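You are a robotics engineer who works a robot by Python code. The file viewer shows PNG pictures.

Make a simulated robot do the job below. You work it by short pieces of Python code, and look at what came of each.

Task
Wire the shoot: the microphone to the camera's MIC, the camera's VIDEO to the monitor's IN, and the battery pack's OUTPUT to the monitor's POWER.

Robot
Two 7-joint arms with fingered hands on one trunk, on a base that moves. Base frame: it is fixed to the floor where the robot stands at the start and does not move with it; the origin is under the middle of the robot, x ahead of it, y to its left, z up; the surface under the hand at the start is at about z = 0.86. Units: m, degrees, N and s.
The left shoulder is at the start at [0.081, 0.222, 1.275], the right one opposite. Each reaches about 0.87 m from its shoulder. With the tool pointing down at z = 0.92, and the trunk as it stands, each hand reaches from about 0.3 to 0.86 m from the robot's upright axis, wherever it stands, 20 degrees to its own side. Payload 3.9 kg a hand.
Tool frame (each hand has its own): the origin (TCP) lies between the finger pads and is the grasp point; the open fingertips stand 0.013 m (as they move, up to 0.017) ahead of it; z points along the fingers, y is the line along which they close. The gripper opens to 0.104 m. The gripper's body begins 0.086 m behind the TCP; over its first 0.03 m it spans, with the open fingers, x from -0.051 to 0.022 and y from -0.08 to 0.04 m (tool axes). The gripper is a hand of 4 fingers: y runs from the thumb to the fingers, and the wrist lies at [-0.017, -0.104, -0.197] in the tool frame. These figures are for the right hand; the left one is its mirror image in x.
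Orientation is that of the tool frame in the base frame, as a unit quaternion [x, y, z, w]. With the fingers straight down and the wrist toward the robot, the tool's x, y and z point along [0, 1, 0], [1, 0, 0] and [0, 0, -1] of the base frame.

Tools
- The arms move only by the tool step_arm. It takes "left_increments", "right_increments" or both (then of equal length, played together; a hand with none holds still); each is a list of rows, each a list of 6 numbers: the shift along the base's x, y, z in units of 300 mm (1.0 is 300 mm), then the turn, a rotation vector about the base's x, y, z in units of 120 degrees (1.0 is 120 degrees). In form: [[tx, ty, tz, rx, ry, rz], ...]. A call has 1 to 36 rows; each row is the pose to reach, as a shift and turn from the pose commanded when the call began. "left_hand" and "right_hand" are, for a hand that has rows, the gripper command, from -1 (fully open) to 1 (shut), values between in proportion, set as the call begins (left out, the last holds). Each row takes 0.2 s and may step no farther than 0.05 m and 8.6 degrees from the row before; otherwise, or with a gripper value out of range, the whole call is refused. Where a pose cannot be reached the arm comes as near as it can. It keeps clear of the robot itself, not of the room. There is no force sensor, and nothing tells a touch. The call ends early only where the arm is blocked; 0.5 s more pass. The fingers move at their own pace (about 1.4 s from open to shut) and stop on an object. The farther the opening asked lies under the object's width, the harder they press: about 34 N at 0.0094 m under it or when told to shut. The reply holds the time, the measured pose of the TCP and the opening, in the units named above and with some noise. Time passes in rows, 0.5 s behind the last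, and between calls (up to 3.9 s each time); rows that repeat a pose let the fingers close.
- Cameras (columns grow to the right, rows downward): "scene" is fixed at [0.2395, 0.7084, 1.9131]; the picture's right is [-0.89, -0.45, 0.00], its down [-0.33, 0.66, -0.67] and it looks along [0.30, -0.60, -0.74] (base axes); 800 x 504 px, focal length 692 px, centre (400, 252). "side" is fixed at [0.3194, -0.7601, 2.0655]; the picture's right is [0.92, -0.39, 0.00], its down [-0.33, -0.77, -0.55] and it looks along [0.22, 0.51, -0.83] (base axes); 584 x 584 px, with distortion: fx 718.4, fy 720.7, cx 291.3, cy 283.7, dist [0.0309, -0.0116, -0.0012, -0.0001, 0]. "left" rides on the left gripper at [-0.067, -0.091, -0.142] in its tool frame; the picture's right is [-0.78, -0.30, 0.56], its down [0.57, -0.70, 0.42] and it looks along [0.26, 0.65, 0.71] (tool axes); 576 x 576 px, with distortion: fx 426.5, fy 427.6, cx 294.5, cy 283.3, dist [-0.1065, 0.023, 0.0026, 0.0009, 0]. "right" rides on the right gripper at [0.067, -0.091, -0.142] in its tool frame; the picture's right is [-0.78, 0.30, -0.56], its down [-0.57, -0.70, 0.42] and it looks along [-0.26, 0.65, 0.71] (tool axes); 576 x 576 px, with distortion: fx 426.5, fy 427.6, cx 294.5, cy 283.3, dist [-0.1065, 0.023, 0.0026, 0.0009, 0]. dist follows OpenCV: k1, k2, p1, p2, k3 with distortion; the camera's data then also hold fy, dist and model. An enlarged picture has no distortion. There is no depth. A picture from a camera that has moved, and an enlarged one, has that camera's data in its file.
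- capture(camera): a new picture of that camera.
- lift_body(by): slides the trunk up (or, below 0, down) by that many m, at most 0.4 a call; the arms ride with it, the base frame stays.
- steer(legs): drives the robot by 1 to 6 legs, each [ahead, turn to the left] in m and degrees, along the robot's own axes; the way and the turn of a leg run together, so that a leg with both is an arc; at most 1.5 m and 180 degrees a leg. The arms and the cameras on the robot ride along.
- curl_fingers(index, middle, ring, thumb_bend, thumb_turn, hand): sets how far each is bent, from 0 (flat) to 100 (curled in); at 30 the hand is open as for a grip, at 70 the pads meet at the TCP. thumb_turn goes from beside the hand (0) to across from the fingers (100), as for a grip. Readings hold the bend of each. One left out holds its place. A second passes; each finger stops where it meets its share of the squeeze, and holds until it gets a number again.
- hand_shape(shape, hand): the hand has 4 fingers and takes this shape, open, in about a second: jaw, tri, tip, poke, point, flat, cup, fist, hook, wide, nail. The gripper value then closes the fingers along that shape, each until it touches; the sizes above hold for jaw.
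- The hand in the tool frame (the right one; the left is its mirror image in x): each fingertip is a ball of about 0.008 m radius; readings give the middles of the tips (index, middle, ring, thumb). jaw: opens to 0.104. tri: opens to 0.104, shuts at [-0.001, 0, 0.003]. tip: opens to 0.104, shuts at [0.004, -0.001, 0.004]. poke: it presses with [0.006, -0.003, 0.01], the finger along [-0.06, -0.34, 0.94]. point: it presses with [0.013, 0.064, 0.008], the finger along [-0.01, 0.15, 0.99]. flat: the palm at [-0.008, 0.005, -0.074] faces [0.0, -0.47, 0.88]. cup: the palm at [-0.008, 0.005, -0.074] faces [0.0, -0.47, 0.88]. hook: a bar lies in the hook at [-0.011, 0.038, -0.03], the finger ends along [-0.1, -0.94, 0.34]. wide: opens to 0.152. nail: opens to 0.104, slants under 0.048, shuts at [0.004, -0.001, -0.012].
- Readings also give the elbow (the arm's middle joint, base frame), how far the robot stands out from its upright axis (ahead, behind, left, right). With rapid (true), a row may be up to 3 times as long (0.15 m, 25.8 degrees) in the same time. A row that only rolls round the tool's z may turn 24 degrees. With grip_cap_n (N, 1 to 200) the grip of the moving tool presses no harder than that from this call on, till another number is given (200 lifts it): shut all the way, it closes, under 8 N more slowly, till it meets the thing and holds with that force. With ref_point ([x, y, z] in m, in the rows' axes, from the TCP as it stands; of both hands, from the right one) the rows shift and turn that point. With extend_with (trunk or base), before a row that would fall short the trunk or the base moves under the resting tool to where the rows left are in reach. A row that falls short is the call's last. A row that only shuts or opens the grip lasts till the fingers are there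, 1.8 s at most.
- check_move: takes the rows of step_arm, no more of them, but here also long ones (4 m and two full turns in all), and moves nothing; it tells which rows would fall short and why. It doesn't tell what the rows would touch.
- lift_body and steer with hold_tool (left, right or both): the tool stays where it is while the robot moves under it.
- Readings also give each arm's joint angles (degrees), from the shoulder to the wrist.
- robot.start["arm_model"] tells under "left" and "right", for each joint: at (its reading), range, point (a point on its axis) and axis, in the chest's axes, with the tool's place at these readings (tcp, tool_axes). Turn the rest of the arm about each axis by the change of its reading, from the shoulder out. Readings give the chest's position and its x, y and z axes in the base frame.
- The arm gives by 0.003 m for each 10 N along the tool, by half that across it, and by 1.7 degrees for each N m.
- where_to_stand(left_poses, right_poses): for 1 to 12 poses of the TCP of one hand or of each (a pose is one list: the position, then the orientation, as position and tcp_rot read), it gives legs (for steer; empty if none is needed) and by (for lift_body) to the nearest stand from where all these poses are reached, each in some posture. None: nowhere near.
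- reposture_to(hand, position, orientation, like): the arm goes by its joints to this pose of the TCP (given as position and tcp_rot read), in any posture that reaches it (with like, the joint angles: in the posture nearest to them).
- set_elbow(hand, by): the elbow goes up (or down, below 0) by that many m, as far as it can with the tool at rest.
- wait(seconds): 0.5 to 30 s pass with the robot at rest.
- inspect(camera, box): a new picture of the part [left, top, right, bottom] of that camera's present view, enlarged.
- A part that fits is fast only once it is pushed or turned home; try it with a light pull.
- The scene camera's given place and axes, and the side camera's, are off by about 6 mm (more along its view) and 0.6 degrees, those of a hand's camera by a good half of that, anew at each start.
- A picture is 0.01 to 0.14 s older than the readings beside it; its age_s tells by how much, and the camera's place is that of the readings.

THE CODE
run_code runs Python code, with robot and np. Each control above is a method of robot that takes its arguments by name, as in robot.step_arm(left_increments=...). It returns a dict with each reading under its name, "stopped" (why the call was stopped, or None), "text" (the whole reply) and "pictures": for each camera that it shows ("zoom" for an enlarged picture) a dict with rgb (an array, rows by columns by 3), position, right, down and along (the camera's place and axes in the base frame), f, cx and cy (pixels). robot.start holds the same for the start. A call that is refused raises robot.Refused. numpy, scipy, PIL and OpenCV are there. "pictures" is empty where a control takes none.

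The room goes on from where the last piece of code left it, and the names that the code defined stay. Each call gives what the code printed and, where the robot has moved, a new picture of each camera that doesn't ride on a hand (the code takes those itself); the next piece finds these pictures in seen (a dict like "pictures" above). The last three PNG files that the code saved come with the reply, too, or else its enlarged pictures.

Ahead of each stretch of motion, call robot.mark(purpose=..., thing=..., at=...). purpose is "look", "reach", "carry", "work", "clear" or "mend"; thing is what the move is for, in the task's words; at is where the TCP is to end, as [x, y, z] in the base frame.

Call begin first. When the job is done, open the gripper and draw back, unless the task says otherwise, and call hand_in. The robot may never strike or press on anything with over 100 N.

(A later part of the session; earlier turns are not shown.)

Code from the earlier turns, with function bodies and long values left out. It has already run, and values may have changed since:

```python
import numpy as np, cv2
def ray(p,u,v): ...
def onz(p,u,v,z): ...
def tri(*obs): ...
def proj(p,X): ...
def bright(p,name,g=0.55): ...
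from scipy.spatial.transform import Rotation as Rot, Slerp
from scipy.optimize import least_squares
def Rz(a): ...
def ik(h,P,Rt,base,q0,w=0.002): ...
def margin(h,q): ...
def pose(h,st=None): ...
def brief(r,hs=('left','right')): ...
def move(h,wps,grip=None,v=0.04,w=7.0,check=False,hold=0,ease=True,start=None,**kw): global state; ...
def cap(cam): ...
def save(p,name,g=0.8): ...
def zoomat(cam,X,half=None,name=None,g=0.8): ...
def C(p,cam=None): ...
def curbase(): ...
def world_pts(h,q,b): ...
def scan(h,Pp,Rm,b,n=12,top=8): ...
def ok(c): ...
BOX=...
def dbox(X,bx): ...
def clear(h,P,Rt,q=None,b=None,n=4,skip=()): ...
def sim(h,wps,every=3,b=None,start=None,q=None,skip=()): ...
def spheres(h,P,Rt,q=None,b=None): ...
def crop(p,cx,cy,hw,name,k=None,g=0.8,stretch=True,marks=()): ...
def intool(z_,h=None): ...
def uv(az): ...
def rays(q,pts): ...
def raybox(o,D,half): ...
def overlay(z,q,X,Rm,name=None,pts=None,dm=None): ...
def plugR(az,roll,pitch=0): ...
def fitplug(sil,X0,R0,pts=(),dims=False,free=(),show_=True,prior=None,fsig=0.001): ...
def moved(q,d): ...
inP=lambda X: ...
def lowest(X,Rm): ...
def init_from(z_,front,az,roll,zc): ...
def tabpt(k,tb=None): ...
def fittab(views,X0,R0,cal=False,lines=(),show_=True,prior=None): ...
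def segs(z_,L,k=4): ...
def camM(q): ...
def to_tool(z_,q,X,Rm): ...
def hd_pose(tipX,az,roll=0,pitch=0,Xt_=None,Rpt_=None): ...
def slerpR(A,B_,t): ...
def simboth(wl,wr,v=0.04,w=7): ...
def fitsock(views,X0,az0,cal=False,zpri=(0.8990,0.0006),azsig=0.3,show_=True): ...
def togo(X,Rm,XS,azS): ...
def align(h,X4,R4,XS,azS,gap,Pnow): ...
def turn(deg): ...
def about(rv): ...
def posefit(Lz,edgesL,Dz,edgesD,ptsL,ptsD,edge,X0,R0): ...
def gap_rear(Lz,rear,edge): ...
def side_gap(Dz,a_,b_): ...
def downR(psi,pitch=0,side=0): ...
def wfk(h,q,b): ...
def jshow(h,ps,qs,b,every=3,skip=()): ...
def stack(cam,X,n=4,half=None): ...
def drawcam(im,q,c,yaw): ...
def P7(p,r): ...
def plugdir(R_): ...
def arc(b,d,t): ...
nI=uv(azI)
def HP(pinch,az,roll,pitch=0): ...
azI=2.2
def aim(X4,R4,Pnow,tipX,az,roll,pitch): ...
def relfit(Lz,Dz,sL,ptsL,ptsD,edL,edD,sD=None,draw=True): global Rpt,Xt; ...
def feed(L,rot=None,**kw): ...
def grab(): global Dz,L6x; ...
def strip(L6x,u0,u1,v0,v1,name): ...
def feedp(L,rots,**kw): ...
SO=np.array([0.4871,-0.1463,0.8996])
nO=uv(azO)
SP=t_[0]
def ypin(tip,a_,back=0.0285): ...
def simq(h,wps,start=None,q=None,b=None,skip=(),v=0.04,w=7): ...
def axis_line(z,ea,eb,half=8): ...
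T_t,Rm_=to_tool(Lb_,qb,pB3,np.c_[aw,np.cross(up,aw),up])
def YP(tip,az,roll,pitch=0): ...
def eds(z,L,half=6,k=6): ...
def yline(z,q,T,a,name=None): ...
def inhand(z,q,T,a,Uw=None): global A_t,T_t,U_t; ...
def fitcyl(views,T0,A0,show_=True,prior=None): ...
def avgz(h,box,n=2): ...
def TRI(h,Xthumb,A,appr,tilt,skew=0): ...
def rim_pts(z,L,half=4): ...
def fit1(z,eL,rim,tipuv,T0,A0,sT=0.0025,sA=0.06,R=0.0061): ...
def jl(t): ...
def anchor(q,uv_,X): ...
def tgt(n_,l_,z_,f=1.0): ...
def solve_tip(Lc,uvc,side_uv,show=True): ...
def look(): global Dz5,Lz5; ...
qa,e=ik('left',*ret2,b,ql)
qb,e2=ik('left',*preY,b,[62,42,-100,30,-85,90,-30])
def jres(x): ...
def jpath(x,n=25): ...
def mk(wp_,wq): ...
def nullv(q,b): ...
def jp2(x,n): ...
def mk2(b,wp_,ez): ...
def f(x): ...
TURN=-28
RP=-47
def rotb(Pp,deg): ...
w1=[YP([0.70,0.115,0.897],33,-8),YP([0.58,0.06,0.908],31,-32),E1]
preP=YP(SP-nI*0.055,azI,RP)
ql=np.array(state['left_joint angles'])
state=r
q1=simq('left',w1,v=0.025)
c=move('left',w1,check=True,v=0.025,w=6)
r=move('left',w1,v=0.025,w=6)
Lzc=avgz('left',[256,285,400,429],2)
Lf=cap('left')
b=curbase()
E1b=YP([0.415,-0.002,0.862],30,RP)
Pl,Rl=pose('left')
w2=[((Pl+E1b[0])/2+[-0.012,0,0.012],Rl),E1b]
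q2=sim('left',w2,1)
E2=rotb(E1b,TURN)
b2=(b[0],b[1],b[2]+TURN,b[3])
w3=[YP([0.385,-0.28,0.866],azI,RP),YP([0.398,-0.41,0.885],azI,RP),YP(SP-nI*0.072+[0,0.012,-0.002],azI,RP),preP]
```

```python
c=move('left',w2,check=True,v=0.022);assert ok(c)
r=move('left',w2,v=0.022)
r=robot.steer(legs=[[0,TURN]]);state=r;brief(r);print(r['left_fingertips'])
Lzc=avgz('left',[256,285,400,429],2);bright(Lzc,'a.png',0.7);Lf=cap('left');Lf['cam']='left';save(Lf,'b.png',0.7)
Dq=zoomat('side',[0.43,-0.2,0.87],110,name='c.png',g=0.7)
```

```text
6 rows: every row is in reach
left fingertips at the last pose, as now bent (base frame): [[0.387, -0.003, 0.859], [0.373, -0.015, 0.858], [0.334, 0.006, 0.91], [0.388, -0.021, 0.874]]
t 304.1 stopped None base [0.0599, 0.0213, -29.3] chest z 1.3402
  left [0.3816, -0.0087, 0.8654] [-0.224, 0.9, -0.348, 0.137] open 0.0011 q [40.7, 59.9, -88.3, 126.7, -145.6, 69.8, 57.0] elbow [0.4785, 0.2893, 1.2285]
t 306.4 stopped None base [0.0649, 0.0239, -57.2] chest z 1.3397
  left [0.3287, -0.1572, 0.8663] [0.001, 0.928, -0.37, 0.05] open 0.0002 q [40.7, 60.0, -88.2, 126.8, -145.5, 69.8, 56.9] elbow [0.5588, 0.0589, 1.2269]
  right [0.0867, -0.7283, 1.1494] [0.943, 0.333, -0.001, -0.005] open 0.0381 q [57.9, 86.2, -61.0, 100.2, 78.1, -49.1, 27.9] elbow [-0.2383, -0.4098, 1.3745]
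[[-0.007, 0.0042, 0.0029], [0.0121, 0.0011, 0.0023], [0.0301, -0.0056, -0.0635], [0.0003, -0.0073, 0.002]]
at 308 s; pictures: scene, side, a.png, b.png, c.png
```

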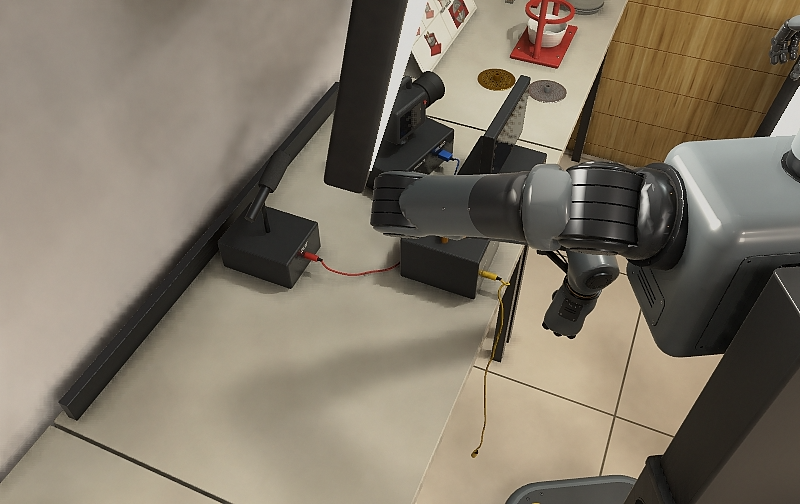

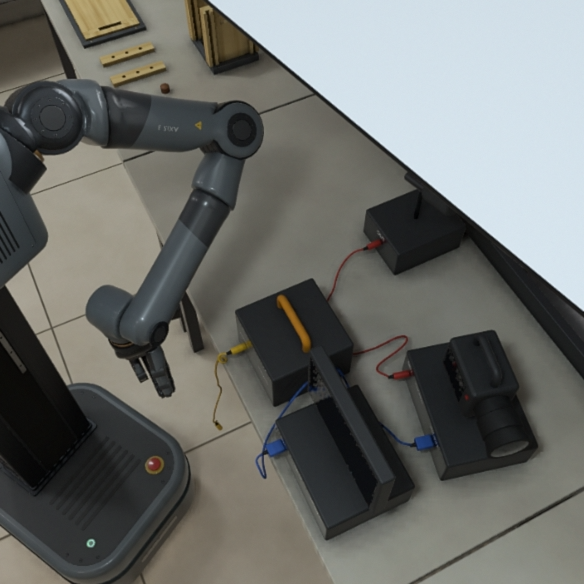

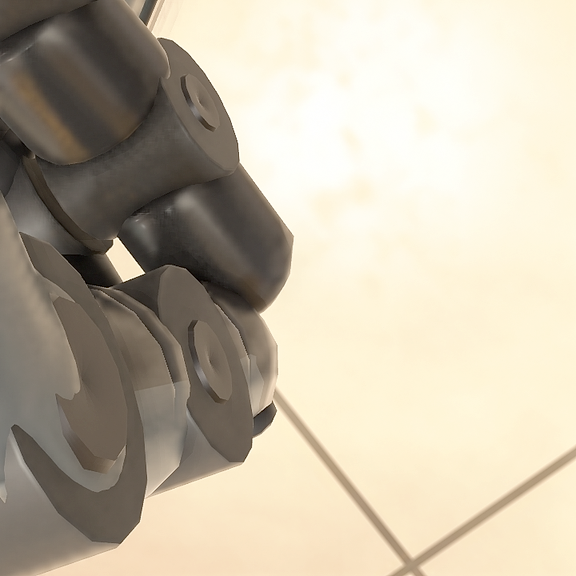

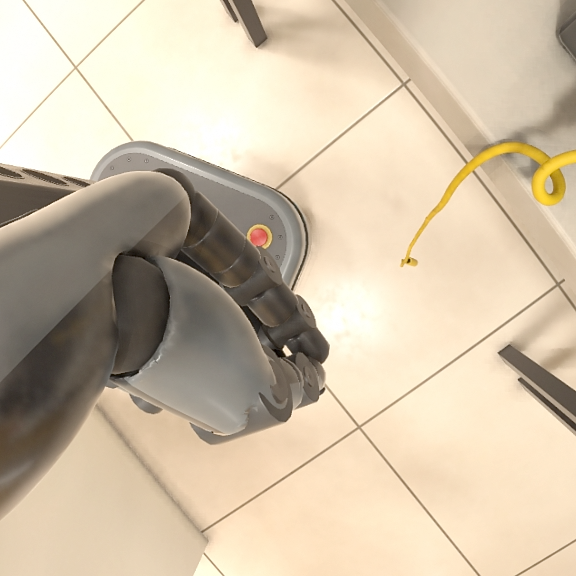

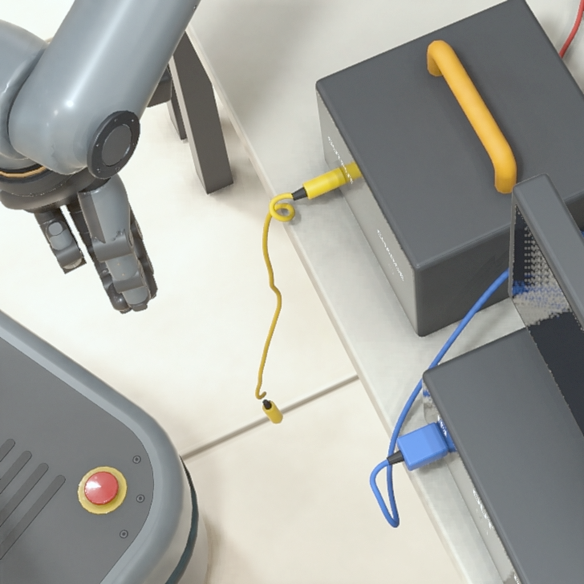

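```python
S0=cap('scene');S0['cam']='scene';D0=cap('side');D0['cam']='side'
Xh,res=tri((C(S0),475,453),(C(D0),218,426));print(Xh,res)
Sh=stack('scene',Xh,3);Dh=stack('side',Xh,3);Lh=stack('left',Xh,3)
crop(Sh,400,270,110,'a.png');crop(Dh,292,292,110,'b.png');crop(Lh,288,288,140,'c.png')
Zo=stack('side',SO-nO*0.03,3)
```

```text
[ 0.4218 -0.0526  0.3726] [0.0009, 0.0009]
a.png origin 290 160 scale 3
b.png origin 182 182 scale 3
c.png origin 148 148 scale 2
at 316 s; pictures: a.png, b.png, c.png
```

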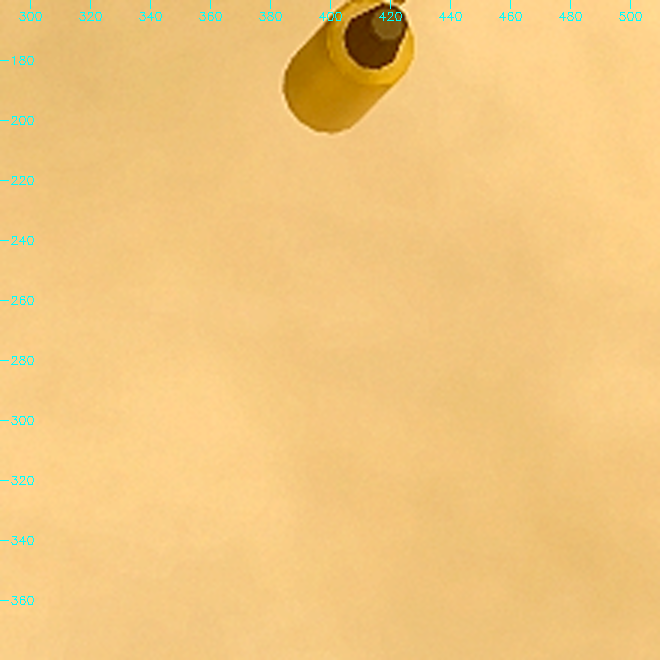

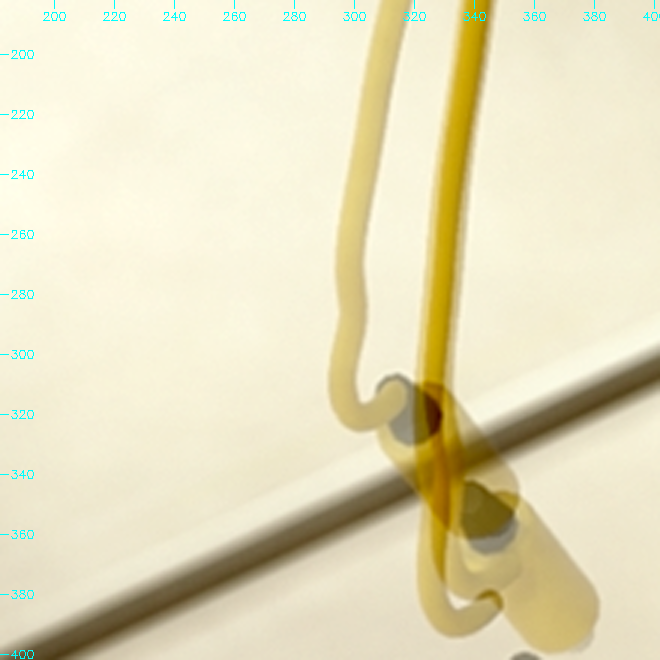

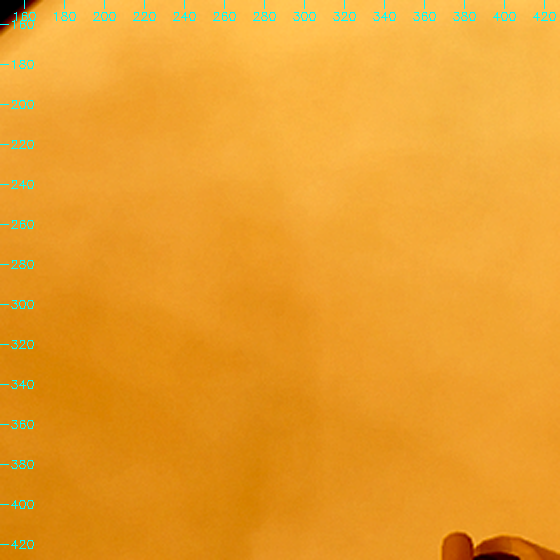

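```python
crop(Zo,340,250,120,'a.png')
def ycent(z,lo=0):
    im=z['rgb'].astype(int);m=((im[...,0]-im[...,2]>70)&(im[...,1]>im[...,2]+50)).astype(np.uint8);m=cv2.morphologyEx(m,cv2.MORPH_OPEN,cv2.getStructuringElement(cv2.MORPH_ELLIPSE,(13,13)))
    n,l,st_,c=cv2.connectedComponentsWithStats(m)
    if n<2: return None
    i=1+st_[1:,4].argmax();return c[i]+0.5
for i in range(6):
    a_=zoomat('side',[0.42,-0.12,0.37],70);s_=zoomat('scene',[0.42,-0.12,0.37],90);ca,cs=ycent(a_),ycent(s_);print(ca,cs,None if ca is None or cs is None else tri((C(a_),*ca),(C(s_),*cs)))
bright(a_,'b.png',0.8);bright(s_,'c.png',0.8)
```

```text
a.png origin 220 130 scale 3
[331.6093 291.9778] None None
[316.8822 285.2811] None None
[352.4882 343.4258] None None
[315.3882 258.2195] None None
[333.9288 326.7326] None None
[342.4929 314.8677] None None
at 323 s; pictures: a.png, b.png, c.png
```

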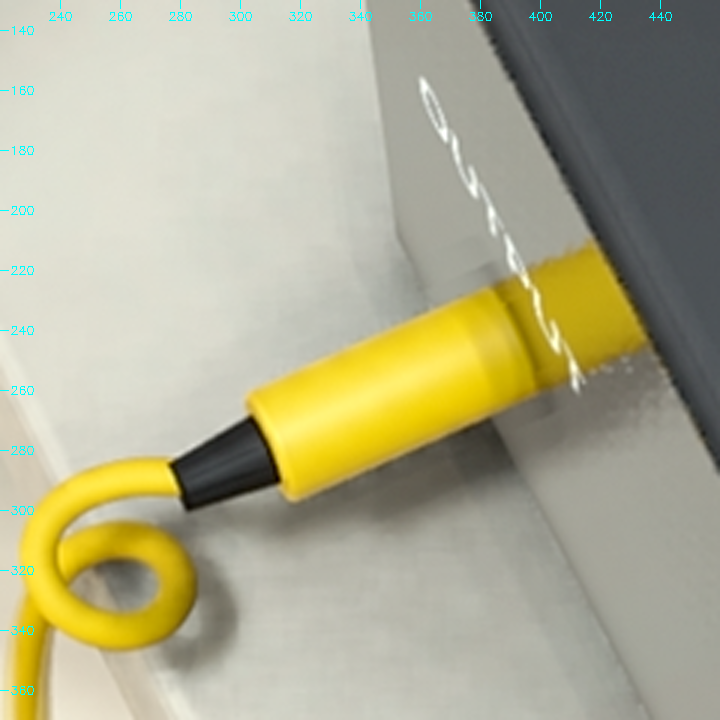

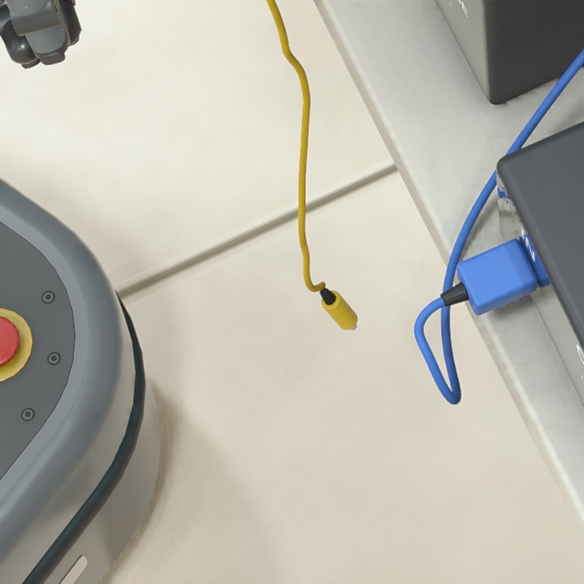

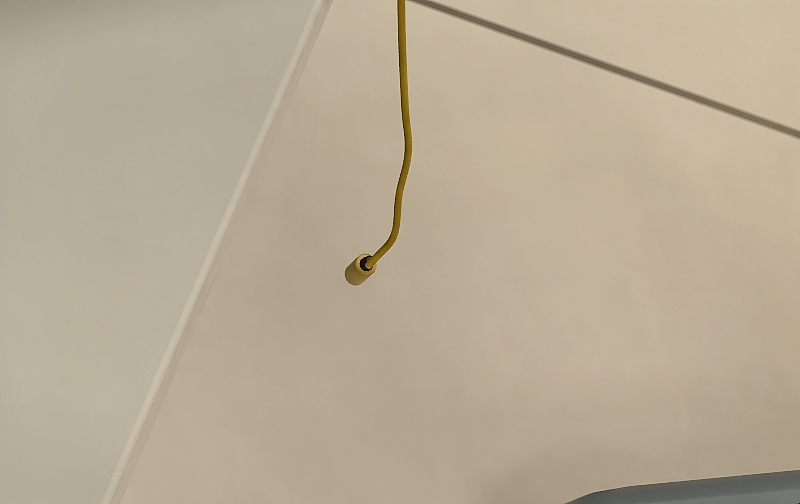

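```python
def pl_n(q,p1,p2): n_=np.cross(ray(q,*p1)[1],ray(q,*p2)[1]);return n_/np.linalg.norm(n_)
Ah=np.cross(pl_n(C(a_),(331,300),(350,324)),pl_n(C(s_),(366,263),(355,275)));Ah/=np.linalg.norm(Ah)*-np.sign(Ah[2]);print('axis',Ah)
Xh=tri((C(a_),333,303),(C(s_),366,263));print(Xh)
XrH=np.array([0.425,-0.135,0.385]);b=curbase()
for az in(-60,-35,-10,15):
    Gh=TRI('left',XrH+Ah*0.008,Ah,uv(az),7,2)
    for dz in(-0.4,):
        print(az,dz,np.round(Gh[1][:,2],2),np.round(Gh[1][:,1],2));scan('left',*Gh,(b[0],b[1],b[2],b[3]+dz),16,5)
print(state['left_joint angles'],world_pts('left',np.array(state['left_joint angles']),b).round(3))
```

```text
axis [ 0.2188 -0.1845 -0.9582]
(array([ 0.4399, -0.1267,  0.339 ]), [0.0016, 0.0016])
-60 -0.4 [ 0.48 -0.86  0.15] [-0.87 -0.49 -0.07]
    [-18  31 -48  60  10  69 -96] m 45 elbow [0.36 0.22 0.69] wrist [0.42 0.09 0.37]
    [-16  34 -54  61  17  69 -99] m 45 elbow [0.37 0.22 0.69] wrist [0.42 0.09 0.37]
    [ -12   38  -63   64   27   70 -104] m 44 elbow [0.39 0.21 0.7 ] wrist [0.42 0.09 0.37]
    [ -11   38  -65   64   28   70 -105] m 44 elbow [0.4  0.21 0.7 ] wrist [0.42 0.09 0.37]
    [-21  24 -35  56  -6  70 -89] m 44 elbow [0.32 0.21 0.68] wrist [0.42 0.09 0.37]
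-35 -0.4 [ 0.81 -0.56  0.17] [-0.58 -0.81  0.06]
    [ -19   23  -51   63   35   72 -112] m 42 elbow [0.32 0.2  0.67] wrist [0.32 0.06 0.35]
    [ -22   19  -45   61   27   71 -109] m 41 elbow [0.3  0.2  0.67] wrist [0.32 0.06 0.35]
    [ -17   25  -57   65   42   74 -115] m 41 elbow [0.33 0.2  0.68] wrist [0.32 0.06 0.35]
    [  -6   30  -63   47 -129  -83   79] m 32 elbow [0.38 0.17 0.68] wrist [0.32 0.06 0.35]
    [   2   31  -82   45 -111  -89   76] m 25 elbow [0.4  0.14 0.68] wrist [0.32 0.06 0.35]
-10 -0.4 [ 0.98 -0.15  0.13] [-0.18 -0.97  0.18]
    [ -17   11  -51   61   54   82 -123] m 32 elbow [0.28 0.16 0.66] wrist [ 0.25 -0.    0.35]
    [ -11   13  -46   40 -126  -87   76] m 27 elbow [0.31 0.14 0.66] wrist [ 0.25 -0.    0.35]
    [  -7   19  -69   64   74   91 -128] m 23 elbow [0.33 0.15 0.66] wrist [ 0.25 -0.    0.35]
    [  -4   17  -68   39 -104  -95   73] m 20 elbow [0.33 0.13 0.66] wrist [ 0.25 -0.    0.35]
    [  0  18 -77  39 -94 -98  73] m 17 elbow [0.34 0.12 0.66] wrist [ 0.25 -0.    0.35]
15 -0.4 [0.96 0.27 0.04] [ 0.25 -0.93  0.27]
    [  -8   -4  -28   30 -124  -94   76] m 19 elbow [0.25 0.08 0.65] wrist [ 0.21 -0.09  0.36]
    [ -14   -6  -36   53   57   90 -124] m 17 elbow [0.23 0.1  0.66] wrist [ 0.21 -0.09  0.36]
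    [  -7    3  -53   55   77   98 -128] m 16 elbow [0.27 0.1  0.65] wrist [ 0.21 -0.09  0.36]
    [  -5    5  -57   55   82  100 -129] m 14 elbow [0.28 0.09 0.65] wrist [ 0.21 -0.09  0.36]
    [  -4    5  -58   55   83  101 -129] m 14 elbow [0.29 0.09 0.65] wrist [ 0.21 -0.09  0.36]
[40.7, 60.0, -88.2, 126.8, -145.5, 69.8, 56.9] [[ 0.232  0.048  1.34 ]
 [ 0.296  0.074  1.345]
 [ 0.378  0.077  1.316]
 [ 0.562  0.064  1.228]
 [ 0.501 -0.01   1.17 ]
 [ 0.296 -0.094  1.079]
 [ 0.301 -0.1    1.024]]
at 323 s; pictures: none, as the robot has not moved
```

```python
r=robot.wait(seconds=12);state=r
Lf=cap('left');Lf['cam']='left';D0=cap('side');D0['cam']='side'
print('button',tri((C(Lf),259,236),(C(D0),154,464)))
Lh=zoomat('left',[0.43,-0.135,0.36],48);a_=zoomat('side',[0.43,-0.135,0.36]);s_=zoomat('scene',[0.43,-0.135,0.36])
crop(Lh,288,288,140,'a.png',stretch=False);crop(a_,292,292,110,'b.png',stretch=False);crop(s_,400,252,110,'c.png',stretch=False)
```

```text
button (array([ 0.2405, -0.0358,  0.2544]), [0.0, 0.0])
a.png origin 148 148 scale 2
b.png origin 182 182 scale 3
c.png origin 290 142 scale 3
at 339 s; pictures: scene, side, a.png, b.png, c.png
```

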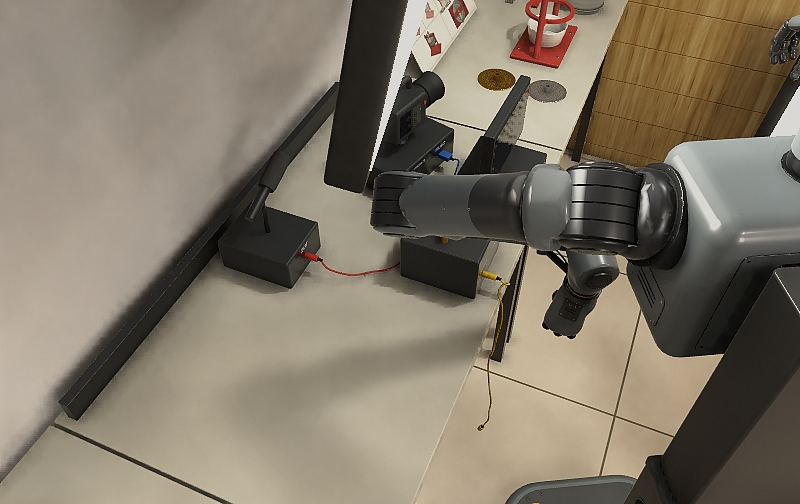

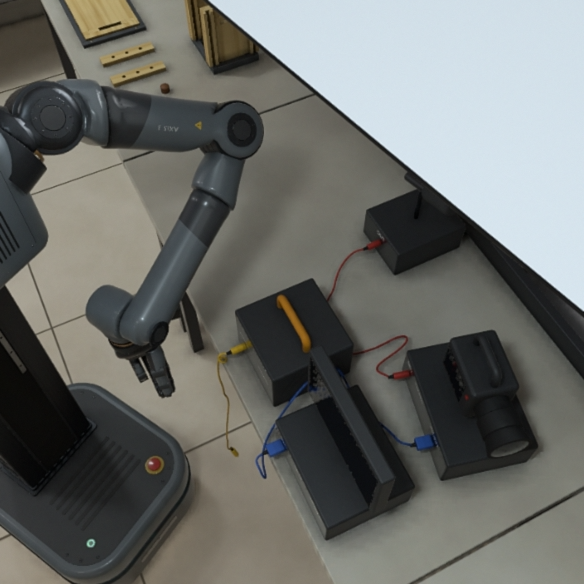

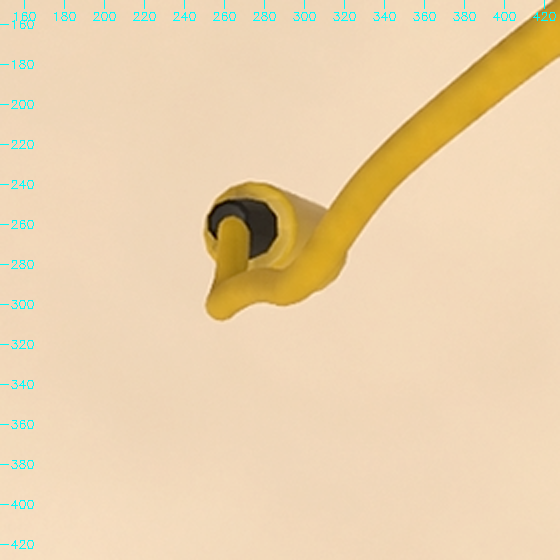

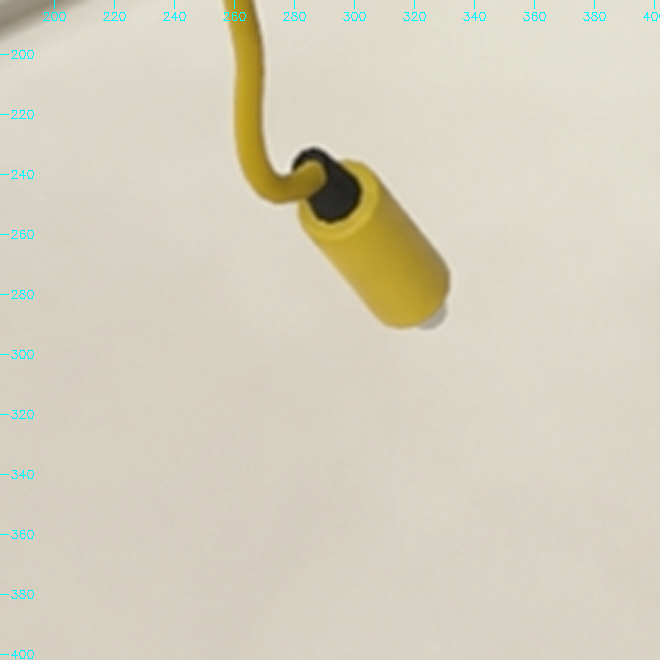

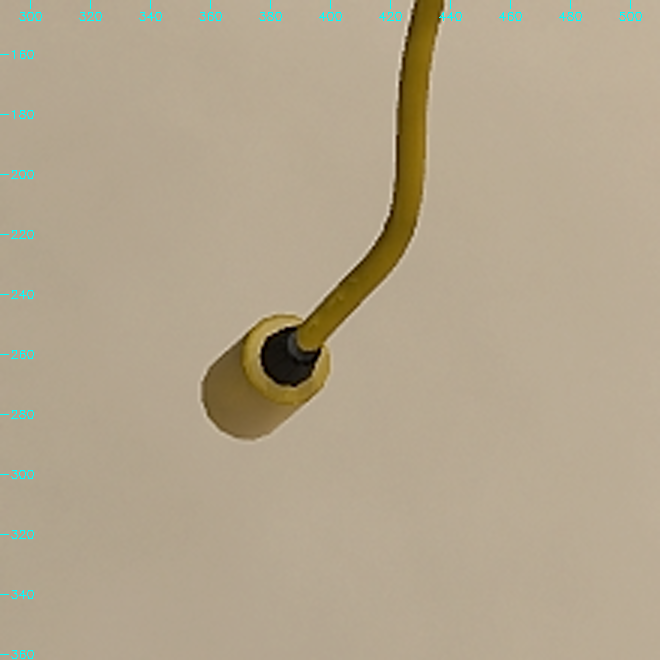

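```python
print(tri((C(a_),294.5,248),(C(s_),385.5,261.5),(C(Lh),273,262)))
Ah=np.cross(pl_n(C(a_),(294.5,248),(318,278)),pl_n(C(s_),(385.5,261.5),(371.5,273.5)));Ah/=np.linalg.norm(Ah)*-np.sign(Ah[2]);print('axis',Ah)
Z=[zoomat('side',[0.43,-0.135,0.36]) for i in range(4)];print([ycent(z) for z in Z])
b=curbase();Bf=Rz(-b[2])
print('deck outline (base axes)',[np.round(Bf@(onz(C(D0),u,v,0.235)-[b[0],b[1],0]),3)[:2].tolist() for u,v in((75,384),(110,392),(160,428),(185,450),(187,475),(160,520),(125,570),(90,575))])
print('deck outline (world)',[np.round(onz(C(D0),u,v,0.235),3)[:2].tolist() for u,v in((75,384),(110,392),(160,428),(185,450),(187,475),(160,520),(125,570),(90,575))])
```

```text
(array([ 0.4325, -0.125 ,  0.3738]), [0.0005, 0.0012, 0.0015])
axis [ 0.2305 -0.2463 -0.9414]
[array([310.539, 269.652]), array([310.5424, 269.6689]), array([310.5374, 269.6708]), array([310.5577, 269.6578])]
deck outline (base axes) [[-0.193, 0.172], [-0.095, 0.208], [0.087, 0.204], [0.182, 0.194], [0.228, 0.144], [0.244, 0.017], [0.25, -0.121], [0.188, -0.176]]
deck outline (world) [[0.105, 0.279], [0.188, 0.217], [0.284, 0.061], [0.326, -0.024], [0.31, -0.09], [0.211, -0.172], [0.099, -0.252], [0.019, -0.23]]
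at 339 s; pictures: 1388_zoom.png, 1390_zoom.png, 1392_zoom.png
```

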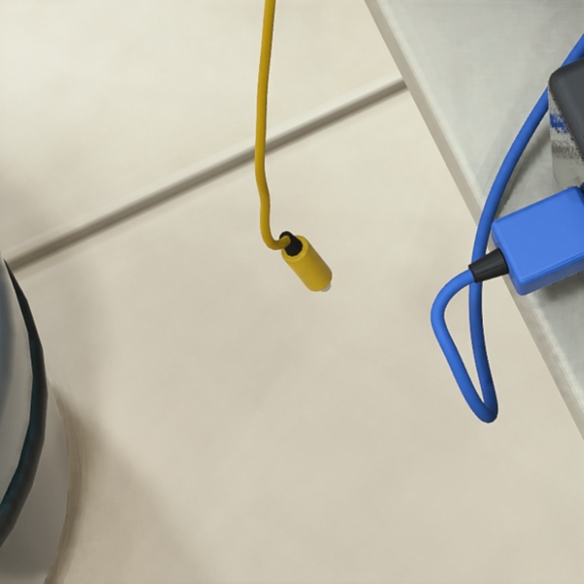

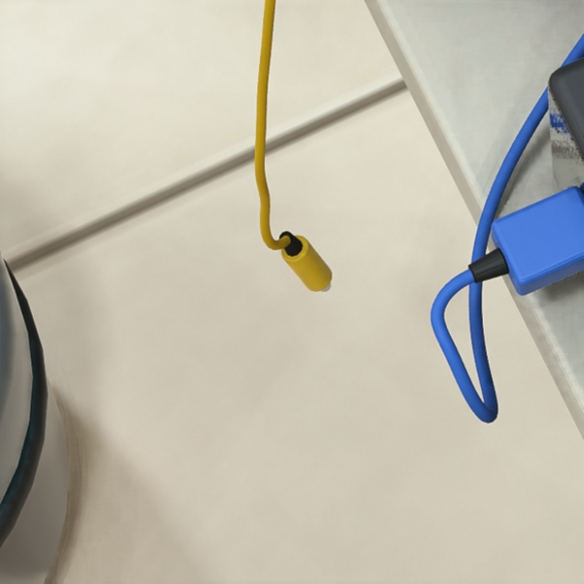

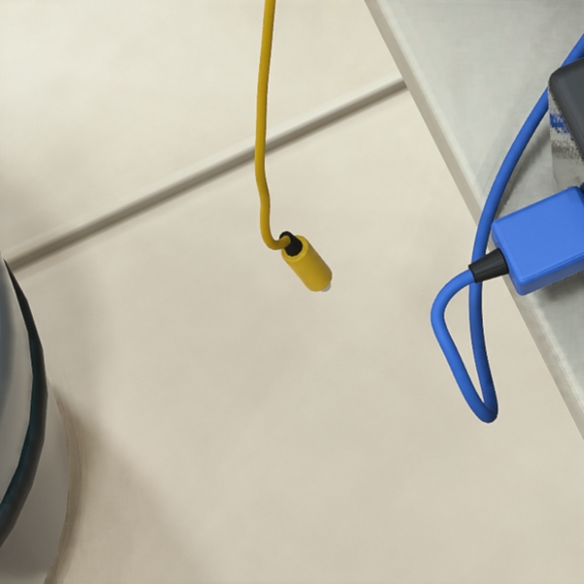

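```python
XrH=np.array([0.4325,-0.125,0.3738]);DZ=-0.4;b=curbase();bl=(b[0],b[1],b[2],b[3]+DZ)
S0=cap('scene');S0['cam']='scene';print('cabinet foot',onz(C(S0),590,160,0),onz(C(S0),700,175,0))
Pl,Rl=pose('left');ql=np.array(state['left_joint angles'])
BOXs=dict(BOX)
for az in(-45,-35):
    Gh=TRI('left',XrH+Ah*0.008,Ah,uv(az),7,1);apH=uv(az)-Ah*(uv(az)@Ah);apH/=np.linalg.norm(apH)
    preH=(Gh[0]-apH*0.06,Gh[1]);upH=(preH[0]-[0,0,DZ],Gh[1])
    print('az',az,np.round(upH[0],3),np.round(Gh[1][:,2],2))
    wd=[(np.array([0.335,-0.135,0.82]),slerpR(Rl,Gh[1],0.45)),upH]
    qd_=sim('left',wd,3)
    qg,e=ik('left',*Gh,bl,qd_);print('grasp',np.round(qg),e,np.round(world_pts('left',qg,bl)[3:],3).tolist(),{k:np.round(v[0],3).tolist() for k,v in spheres('left',*Gh,qg,bl).items() if k in('hcam','j6','wrist')})
```

```text
cabinet foot [ 0.5431 -1.7132 -0.    ] [ 0.1022 -1.8231  0.    ]
az -45 [ 0.391 -0.085  0.745] [ 0.69 -0.69  0.22]
0 [  39   60  -88  127 -147   67   58] 0.0 elb [0.56 0.07 1.23] [(0.092, 'idxpip', 'table'), (0.1, 'hcam', 'bat'), (0.103, 'knuck', 'table')]
3 [  29   69  -85  128 -162   45   71] 0.0 elb [0.56 0.13 1.23] [(0.077, 'hcam', 'bat'), (0.098, 'thumb', 'table'), (0.101, 'idxpip', 'table')]
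6 [ -12   66  -52  119 -162   19   55] 0.0 elb [0.49 0.25 1.2 ] [(0.05, 'hcam', 'table'), (0.079, 'thumb', 'table'), (0.084, 'j6', 'bat')]
9 [ -21   59  -48  106 -162   -9   57] 0.0 elb [0.45 0.27 1.18] [(0.001, 'hcam', 'table'), (0.032, 'j6', 'table'), (0.059, 'wrist', 'table')]
12 [ -21   50  -48   88 -162  -36   64] 0.0 elb [0.42 0.27 1.15] [(-0.028, 'j6', 'table'), (0.005, 'fore0.85', 'table'), (0.016, 'hcam', 'table')]
15 [ -19   38  -48   65 -162  -62   74] 0.0 elb [0.38 0.24 1.11] [(-0.021, 'j6', 'table'), (-0.018, 'fore0.85', 'table'), (-0.006, 'fore0.70', 'table')]
18 [ -11   22  -43   33 -162  -88   87] 0.0 elb [0.34 0.17 1.07] [(0.002, 'fore0.85', 'table'), (0.004, 'fore0.70', 'table'), (0.025, 'fore0.50', 'table')]
19 [  -9   19  -42   25 -162  -93   90] 0.0 elb [0.34 0.15 1.06] [(0.007, 'fore0.70', 'table'), (0.007, 'fore0.85', 'table'), (0.025, 'fore0.50', 'table')]
grasp [  -9.   26.  -43.   39. -159.  -83.   90.] 2.7386020472064238e-05 [[0.367, 0.168, 0.672], [0.392, 0.164, 0.562], [0.368, 0.087, 0.336], [0.374, 0.033, 0.346]] {'wrist': [0.367, 0.087, 0.336], 'hcam': [0.403, 0.029, 0.265], 'j6': [0.434, 0.097, 0.344]}
az -35 [ 0.384 -0.094  0.746] [ 0.81 -0.55  0.21]
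0 [  39   60  -88  127 -148   67   59] 0.0 elb [0.56 0.07 1.23] [(0.092, 'idxpip', 'table'), (0.1, 'hcam', 'bat'), (0.103, 'knuck', 'table')]
3 [  15   68  -72  128 -162   47   63] 0.0001 elb [0.54 0.17 1.21] [(0.082, 'hcam', 'bat'), (0.1, 'thumb', 'table'), (0.101, 'idxpip', 'table')]
6 [ -21   61  -43  120 -162   21   48] 0.0 elb [0.46 0.27 1.19] [(0.056, 'hcam', 'table'), (0.083, 'thumb', 'table'), (0.091, 'heel', 'table')]
9 [ -27   54  -41  107 -162   -6   51] 0.0 elb [0.42 0.29 1.17] [(0.015, 'hcam', 'table'), (0.037, 'j6', 'table'), (0.072, 'fore0.85', 'table')]
12 [ -27   46  -43   90 -162  -32   58] 0.0 elb [0.39 0.28 1.14] [(-0.004, 'j6', 'table'), (0.018, 'fore0.85', 'table'), (0.032, 'hcam', 'table')]
15 [ -24   34  -42   69 -162  -57   68] 0.0 elb [0.35 0.25 1.11] [(0.009, 'j6', 'table'), (0.013, 'fore0.85', 'table'), (0.021, 'fore0.70', 'table')]
18 [ -16   20  -38   40 -162  -83   82] 0.0 elb [0.32 0.18 1.07] [(0.037, 'fore0.85', 'table'), (0.04, 'fore0.70', 'table'), (0.054, 'fore0.50', 'table')]
20 [ -10   12  -33   22 -162  -94   89] 0.0 elb [0.31 0.14 1.05] [(0.049, 'fore0.70', 'table'), (0.051, 'fore0.85', 'table'), (0.059, 'fore0.50', 'table')]
grasp [ -12.   20.  -34.   38. -159.  -84.   89.] 3.151968783219866e-05 [[0.336, 0.164, 0.663], [0.354, 0.16, 0.552], [0.33, 0.07, 0.331], [0.347, 0.019, 0.343]] {'wrist': [0.329, 0.07, 0.331], 'hcam': [0.372, 0.017, 0.261], 'j6': [0.394, 0.092, 0.334]}
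at 339 s; pictures: none, as the robot has not moved
```

```python
def sph2(q,b_):
    p,r_=wfk('left',q,b_);S=spheres('left',p,r_,q,b_);W=world_pts('left',q,b_);S['upper']=((W[2]+W[3])/2,0.06);S['tcp']=(p,0.025);return p,r_,S
TALL=(BOX['table'][0],BOX['table'][1],BOX['table'][2],0.8,1.3)
def plan_down(az,qend0,back=0.10,zup=0.03):
    global qa,qb
    Gh=TRI('left',XrH+Ah*0.008,Ah,uv(az),7,1);apH=uv(az)-Ah*(uv(az)@Ah);apH/=np.linalg.norm(apH)
    upH=(Gh[0]-uv(az)*back+[0,0,zup-DZ],Gh[1]);qa=ql.copy();qb,e=ik('left',*upH,b,qend0)
    def jres(x):
        Q=jp2(x,13);G=[sph2(q,b) for q in Q];P_=np.array([g[0] for g in G]);R_=Rot.from_matrix(np.array([g[1] for g in G]))
        out=[np.diff(P_,axis=0).ravel()/0.025,(R_[1:]*R_[:-1].inv()).as_rotvec().ravel()/np.radians(10),np.diff(Q,axis=0).ravel()/25,(P_[-1]-upH[0])/0.01,Rot.from_matrix(G[-1][1]@upH[1].T).as_rotvec()/0.05]
        pen=[nullv((Q[i]+Q[i+1])/2,b)@(Q[i+1]-Q[i])/0.8 for i in range(len(Q)-1)]
        for q,g in zip(Q[1:],G[1:]):
            d=min(dbox(X,BOX[bn])-rr for X,rr in g[2].values() for bn in('bat','table'));pen+=[max(0,0.045-d)/0.004,max(0,10-margin('left',q))/1.5]
        pen.append(max(0,0.045-min(dbox(X,TALL)-rr for X,rr in G[-1][2].values()))/0.003)
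        return np.concatenate(out+[pen])
    s=least_squares(jres,np.zeros(28),x_scale=10,max_nfev=25);Q=jp2(s.x,41);F=[wfk('left',q,b) for q in Q]
    print('az',az,'cost %.0f'%s.cost,'length %.2f'%np.linalg.norm(np.diff([f[0] for f in F],axis=0),axis=1).sum())
    for q,(p,r_) in list(zip(Q,F))[::8]: print('  ',np.round(q).astype(int),np.round(p,3),'z',np.round(r_[:,2],2),'elb',np.round(world_pts('left',q,b)[3],2),clear('left',p,r_,q,b,1))
    return Q,F,Gh
res1=plan_down(-30,[-12,20,-40,45,-140,-84,85]);res2=plan_down(-35,[-19,23,-51,63,35,72,-112])
```

```text
az -30 cost 16 length 0.21
   [  41   60  -88  127 -146   70   57] [ 0.335 -0.153  0.866] z [ 0.09 -0.69 -0.72] elb [0.56 0.06 1.23] [(0.085, 'idxpip', 'table')]
   [  31   67  -86  123 -144   37   63] [ 0.303 -0.155  0.844] z [-0.01 -0.8  -0.6 ] elb [0.56 0.12 1.23] [(0.071, 'hcam', 'bat')]
   [  14   69  -78  117 -148    8   75] [ 0.284 -0.151  0.836] z [ 0.06 -0.89 -0.45] elb [0.54 0.17 1.22] [(0.046, 'hcam', 'table')]
   [ -10   59  -65  105 -151  -20   72] [ 0.253 -0.138  0.829] z [ 0.22 -0.95 -0.24] elb [0.47 0.24 1.17] [(0.043, 'j6', 'table')]
   [ -27   40  -52   83 -149  -51   63] [ 0.293 -0.107  0.812] z [ 0.62 -0.78  0.02] elb [0.36 0.27 1.13] [(0.067, 'fore0.85', 'table')]
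   [ -25   23  -46   55 -148  -84   76] [ 0.342 -0.078  0.799] z [ 0.85 -0.49  0.18] elb [0.31 0.23 1.08] [(0.09, 'fore0.70', 'table')]
az -35 cost 26 length 0.31
   [  41   60  -88  127 -146   70   57] [ 0.335 -0.153  0.866] z [ 0.09 -0.69 -0.72] elb [0.56 0.06 1.23] [(0.085, 'idxpip', 'table')]
   [  40   70  -86  124 -108   47   30] [ 0.281 -0.143  0.896] z [-0.29 -0.62 -0.73] elb [0.57 0.1  1.26] [(0.075, 'hcam', 'bat')]
   [ 22  73 -82 117 -70  32  -7] [ 0.249 -0.144  0.898] z [-0.44 -0.72 -0.54] elb [0.56 0.16 1.24] [(0.04, 'j6', 'bat')]
   [-14  60 -63 106 -40  33 -52] [ 0.218 -0.125  0.86 ] z [-0.31 -0.91 -0.28] elb [0.46 0.26 1.18] [(0.048, 'hcam', 'table')]
   [-41  36 -42  89 -17  49 -86] [ 0.281 -0.095  0.824] z [ 0.26 -0.96 -0.04] elb [0.31 0.31 1.15] [(0.052, 'wrist', 'table')]
   [ -39   10  -33   63    3   76 -103] [ 0.345 -0.07   0.801] z [ 0.8  -0.57  0.19] elb [0.21 0.24 1.1 ] [(0.091, 'thumb', 'table')]
at 339 s; pictures: none, as the robot has not moved
```

```python
Q,F,Gh=res1;wd=F[4::4]
qd_=simq('left',wd,v=0.03,w=7);c=move('left',wd,check=True,v=0.03,w=7);assert ok(c)
robot.mark(purpose='mend',thing='yellow power plug hanging on its lead',at=[float(x) for x in Gh[0]])
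r=move('left',wd,grip=0.35,v=0.03,w=7);print(r['left_fingertips'],r['left_shape'])
q_=np.array(r['left_joint angles']);b=curbase();g=sph2(q_,b);print(sorted((round(dbox(X,TALL)-rr,3),k) for k,(X,rr) in g[2].items())[:4])
```

```text
23 rows; end [ -24   24  -47   55 -147  -84   75] elbow max z 1.23 margin 14 err 0.0000 [(0.042, 'j6', 'table'), (0.061, 'j6', 'bat'), (0.126, 'fore0.85', 'bath'), (0.168, 'elbow', 'panel'), (0.206, 'j6', 'scr')]
23 rows: every row is in reach
left fingertips at the last pose, as now bent (base frame): [[0.343, -0.083, 0.794], [0.341, -0.077, 0.811], [0.286, -0.036, 0.817], [0.346, -0.072, 0.799]]
t 344.0 stopped None base [0.0649, 0.0239, -57.2] chest z 1.3397
  left [0.3408, -0.078, 0.8003] [0.625, -0.137, 0.731, 0.237] open 0.0332 q [-20.1, 26.8, -55.8, 54.3, -137.9, -87.3, 72.9] elbow [0.3271, 0.2155, 1.0836]
[[-0.0084, 0.0234, 0.0035], [0.0107, 0.0246, 0.0043], [0.0299, -0.0072, -0.0539], [0.0007, -0.0259, 0.0028]] tri
[(np.float64(0.026), 'elbow'), (np.float64(0.047), 'upper'), (np.float64(0.061), 'fore0.25'), (np.float64(0.067), 'tcp')]
at 344 s; pictures: scene, side
```

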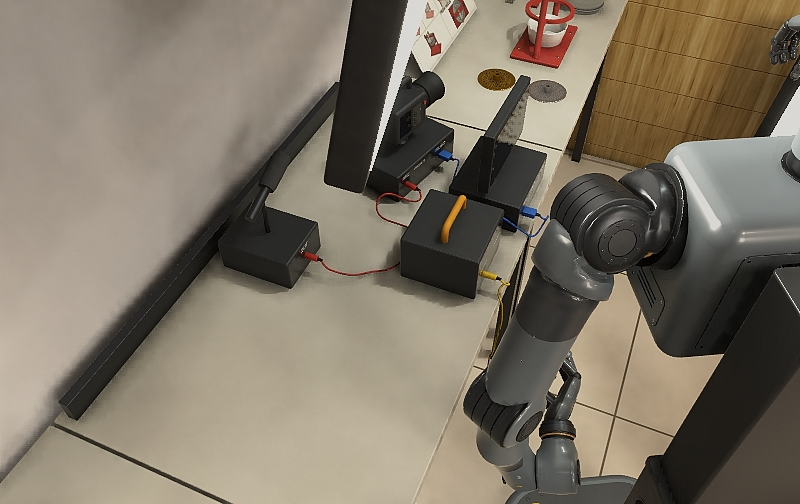

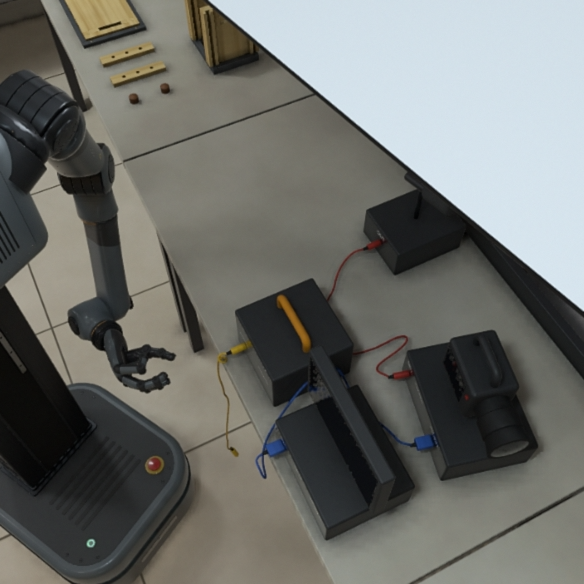

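```python
S0=dict(seen['scene']);S0['cam']='scene'
for u,v,z_ in((464,405,1.09),(490,365,1.14),(533,258,1.27),(476,445,0.95)):
    X=onz(C(S0),u,v,z_);print(np.round(X,3),'to the edge %.3f'%(0.441-(X[1]+0.08)*0.06-X[0]))
r=robot.lift_body(by=DZ);state=r;brief(r)
Lf=cap('left');Lf['cam']='left';save(Lf,'a.png',0.7);Lh=stack('left',XrH+Ah*0.01,2,half=56);bright(Lh,'b.png',0.7);Dh=stack('side',XrH,3);crop(Dh,292,292,200,'c.png',stretch=False)
```

```text
[0.375 0.247 1.09 ] to the edge 0.047
[0.359 0.205 1.14 ] to the edge 0.065
[0.348 0.117 1.27 ] to the edge 0.081
[0.356 0.223 0.95 ] to the edge 0.067
t 349.6 stopped None base [0.0649, 0.0239, -57.2] chest z 0.9421
  left [0.3408, -0.0783, 0.3994] [0.625, -0.137, 0.731, 0.237] open 0.0332 q [-20.4, 26.5, -55.2, 54.1, -138.5, -87.1, 73.2] elbow [0.325, 0.2128, 0.6836]
  right [0.0862, -0.728, 0.75] [0.943, 0.333, -0.001, -0.005] open 0.0381 q [57.7, 86.1, -60.8, 100.1, 77.9, -49.1, 28.0] elbow [-0.2398, -0.41, 0.9742]
c.png origin 92 92 scale 1
at 350 s; pictures: scene, side, a.png, b.png, c.png
```

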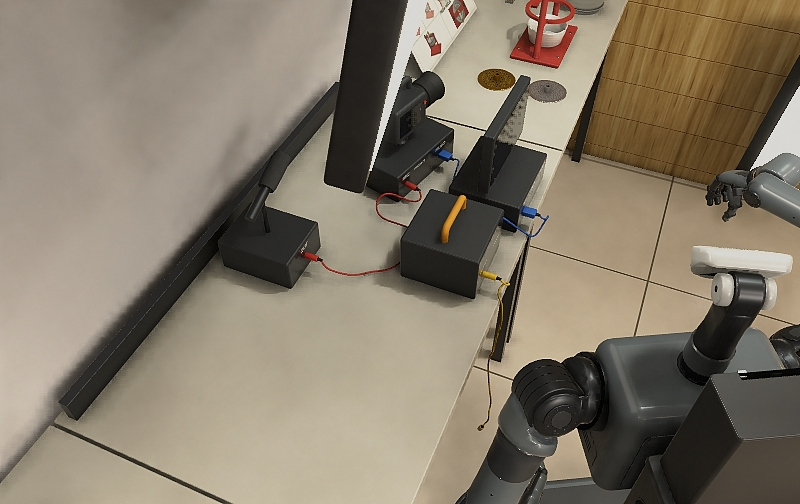

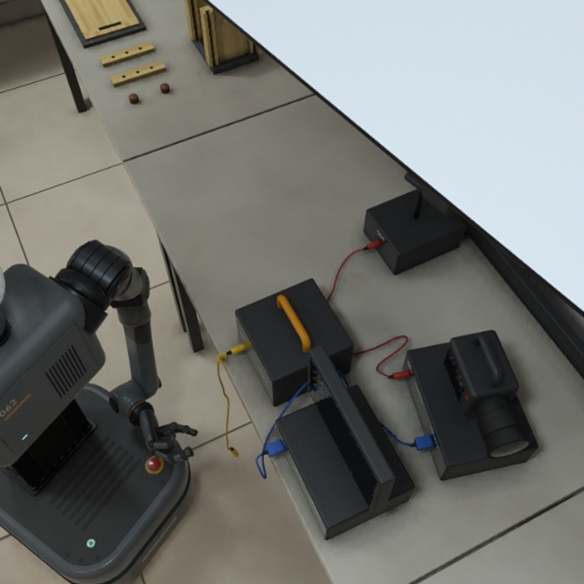

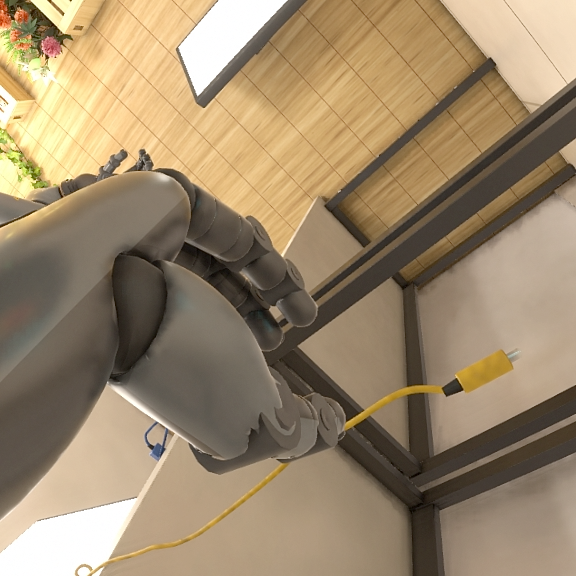

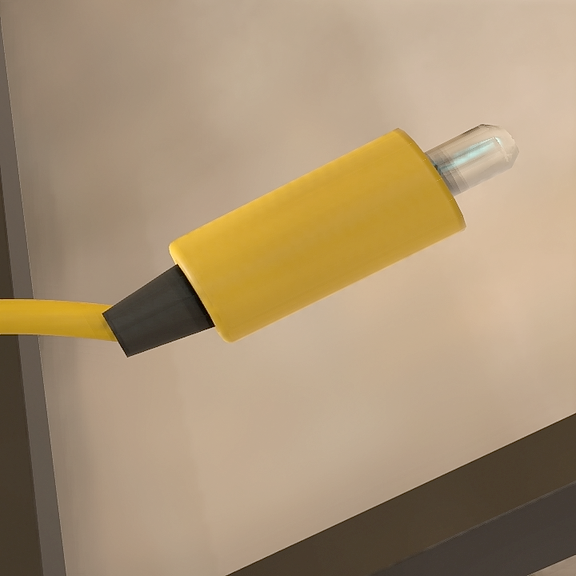

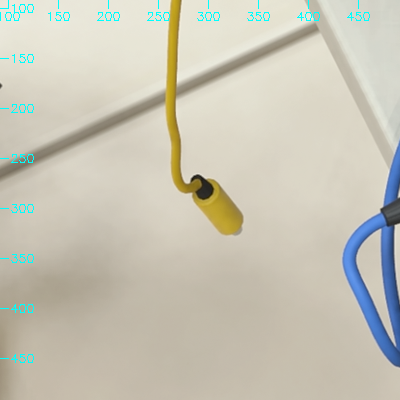

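```python
Sh=stack('scene',XrH,3);Pl,Rl=pose('left');b=curbase()
crop(Dh,310,295,45,'a.png',stretch=False);crop(Sh,390,265,45,'b.png',stretch=False)
eH=eds(Lh,[((185,236),(385,133)),((250,334),(455,233))])
def cen(z):
    return ycent(z)
print(proj(C(Dh),XrH),proj(C(Sh),XrH),proj(C(Lh),XrH))
```

```text
a.png origin 265 250 scale 8
b.png origin 345 220 scale 8
[297.6567 284.6505] [400.4079 261.6003] [215.1771 306.853 ]
at 350 s; pictures: a.png, b.png
```

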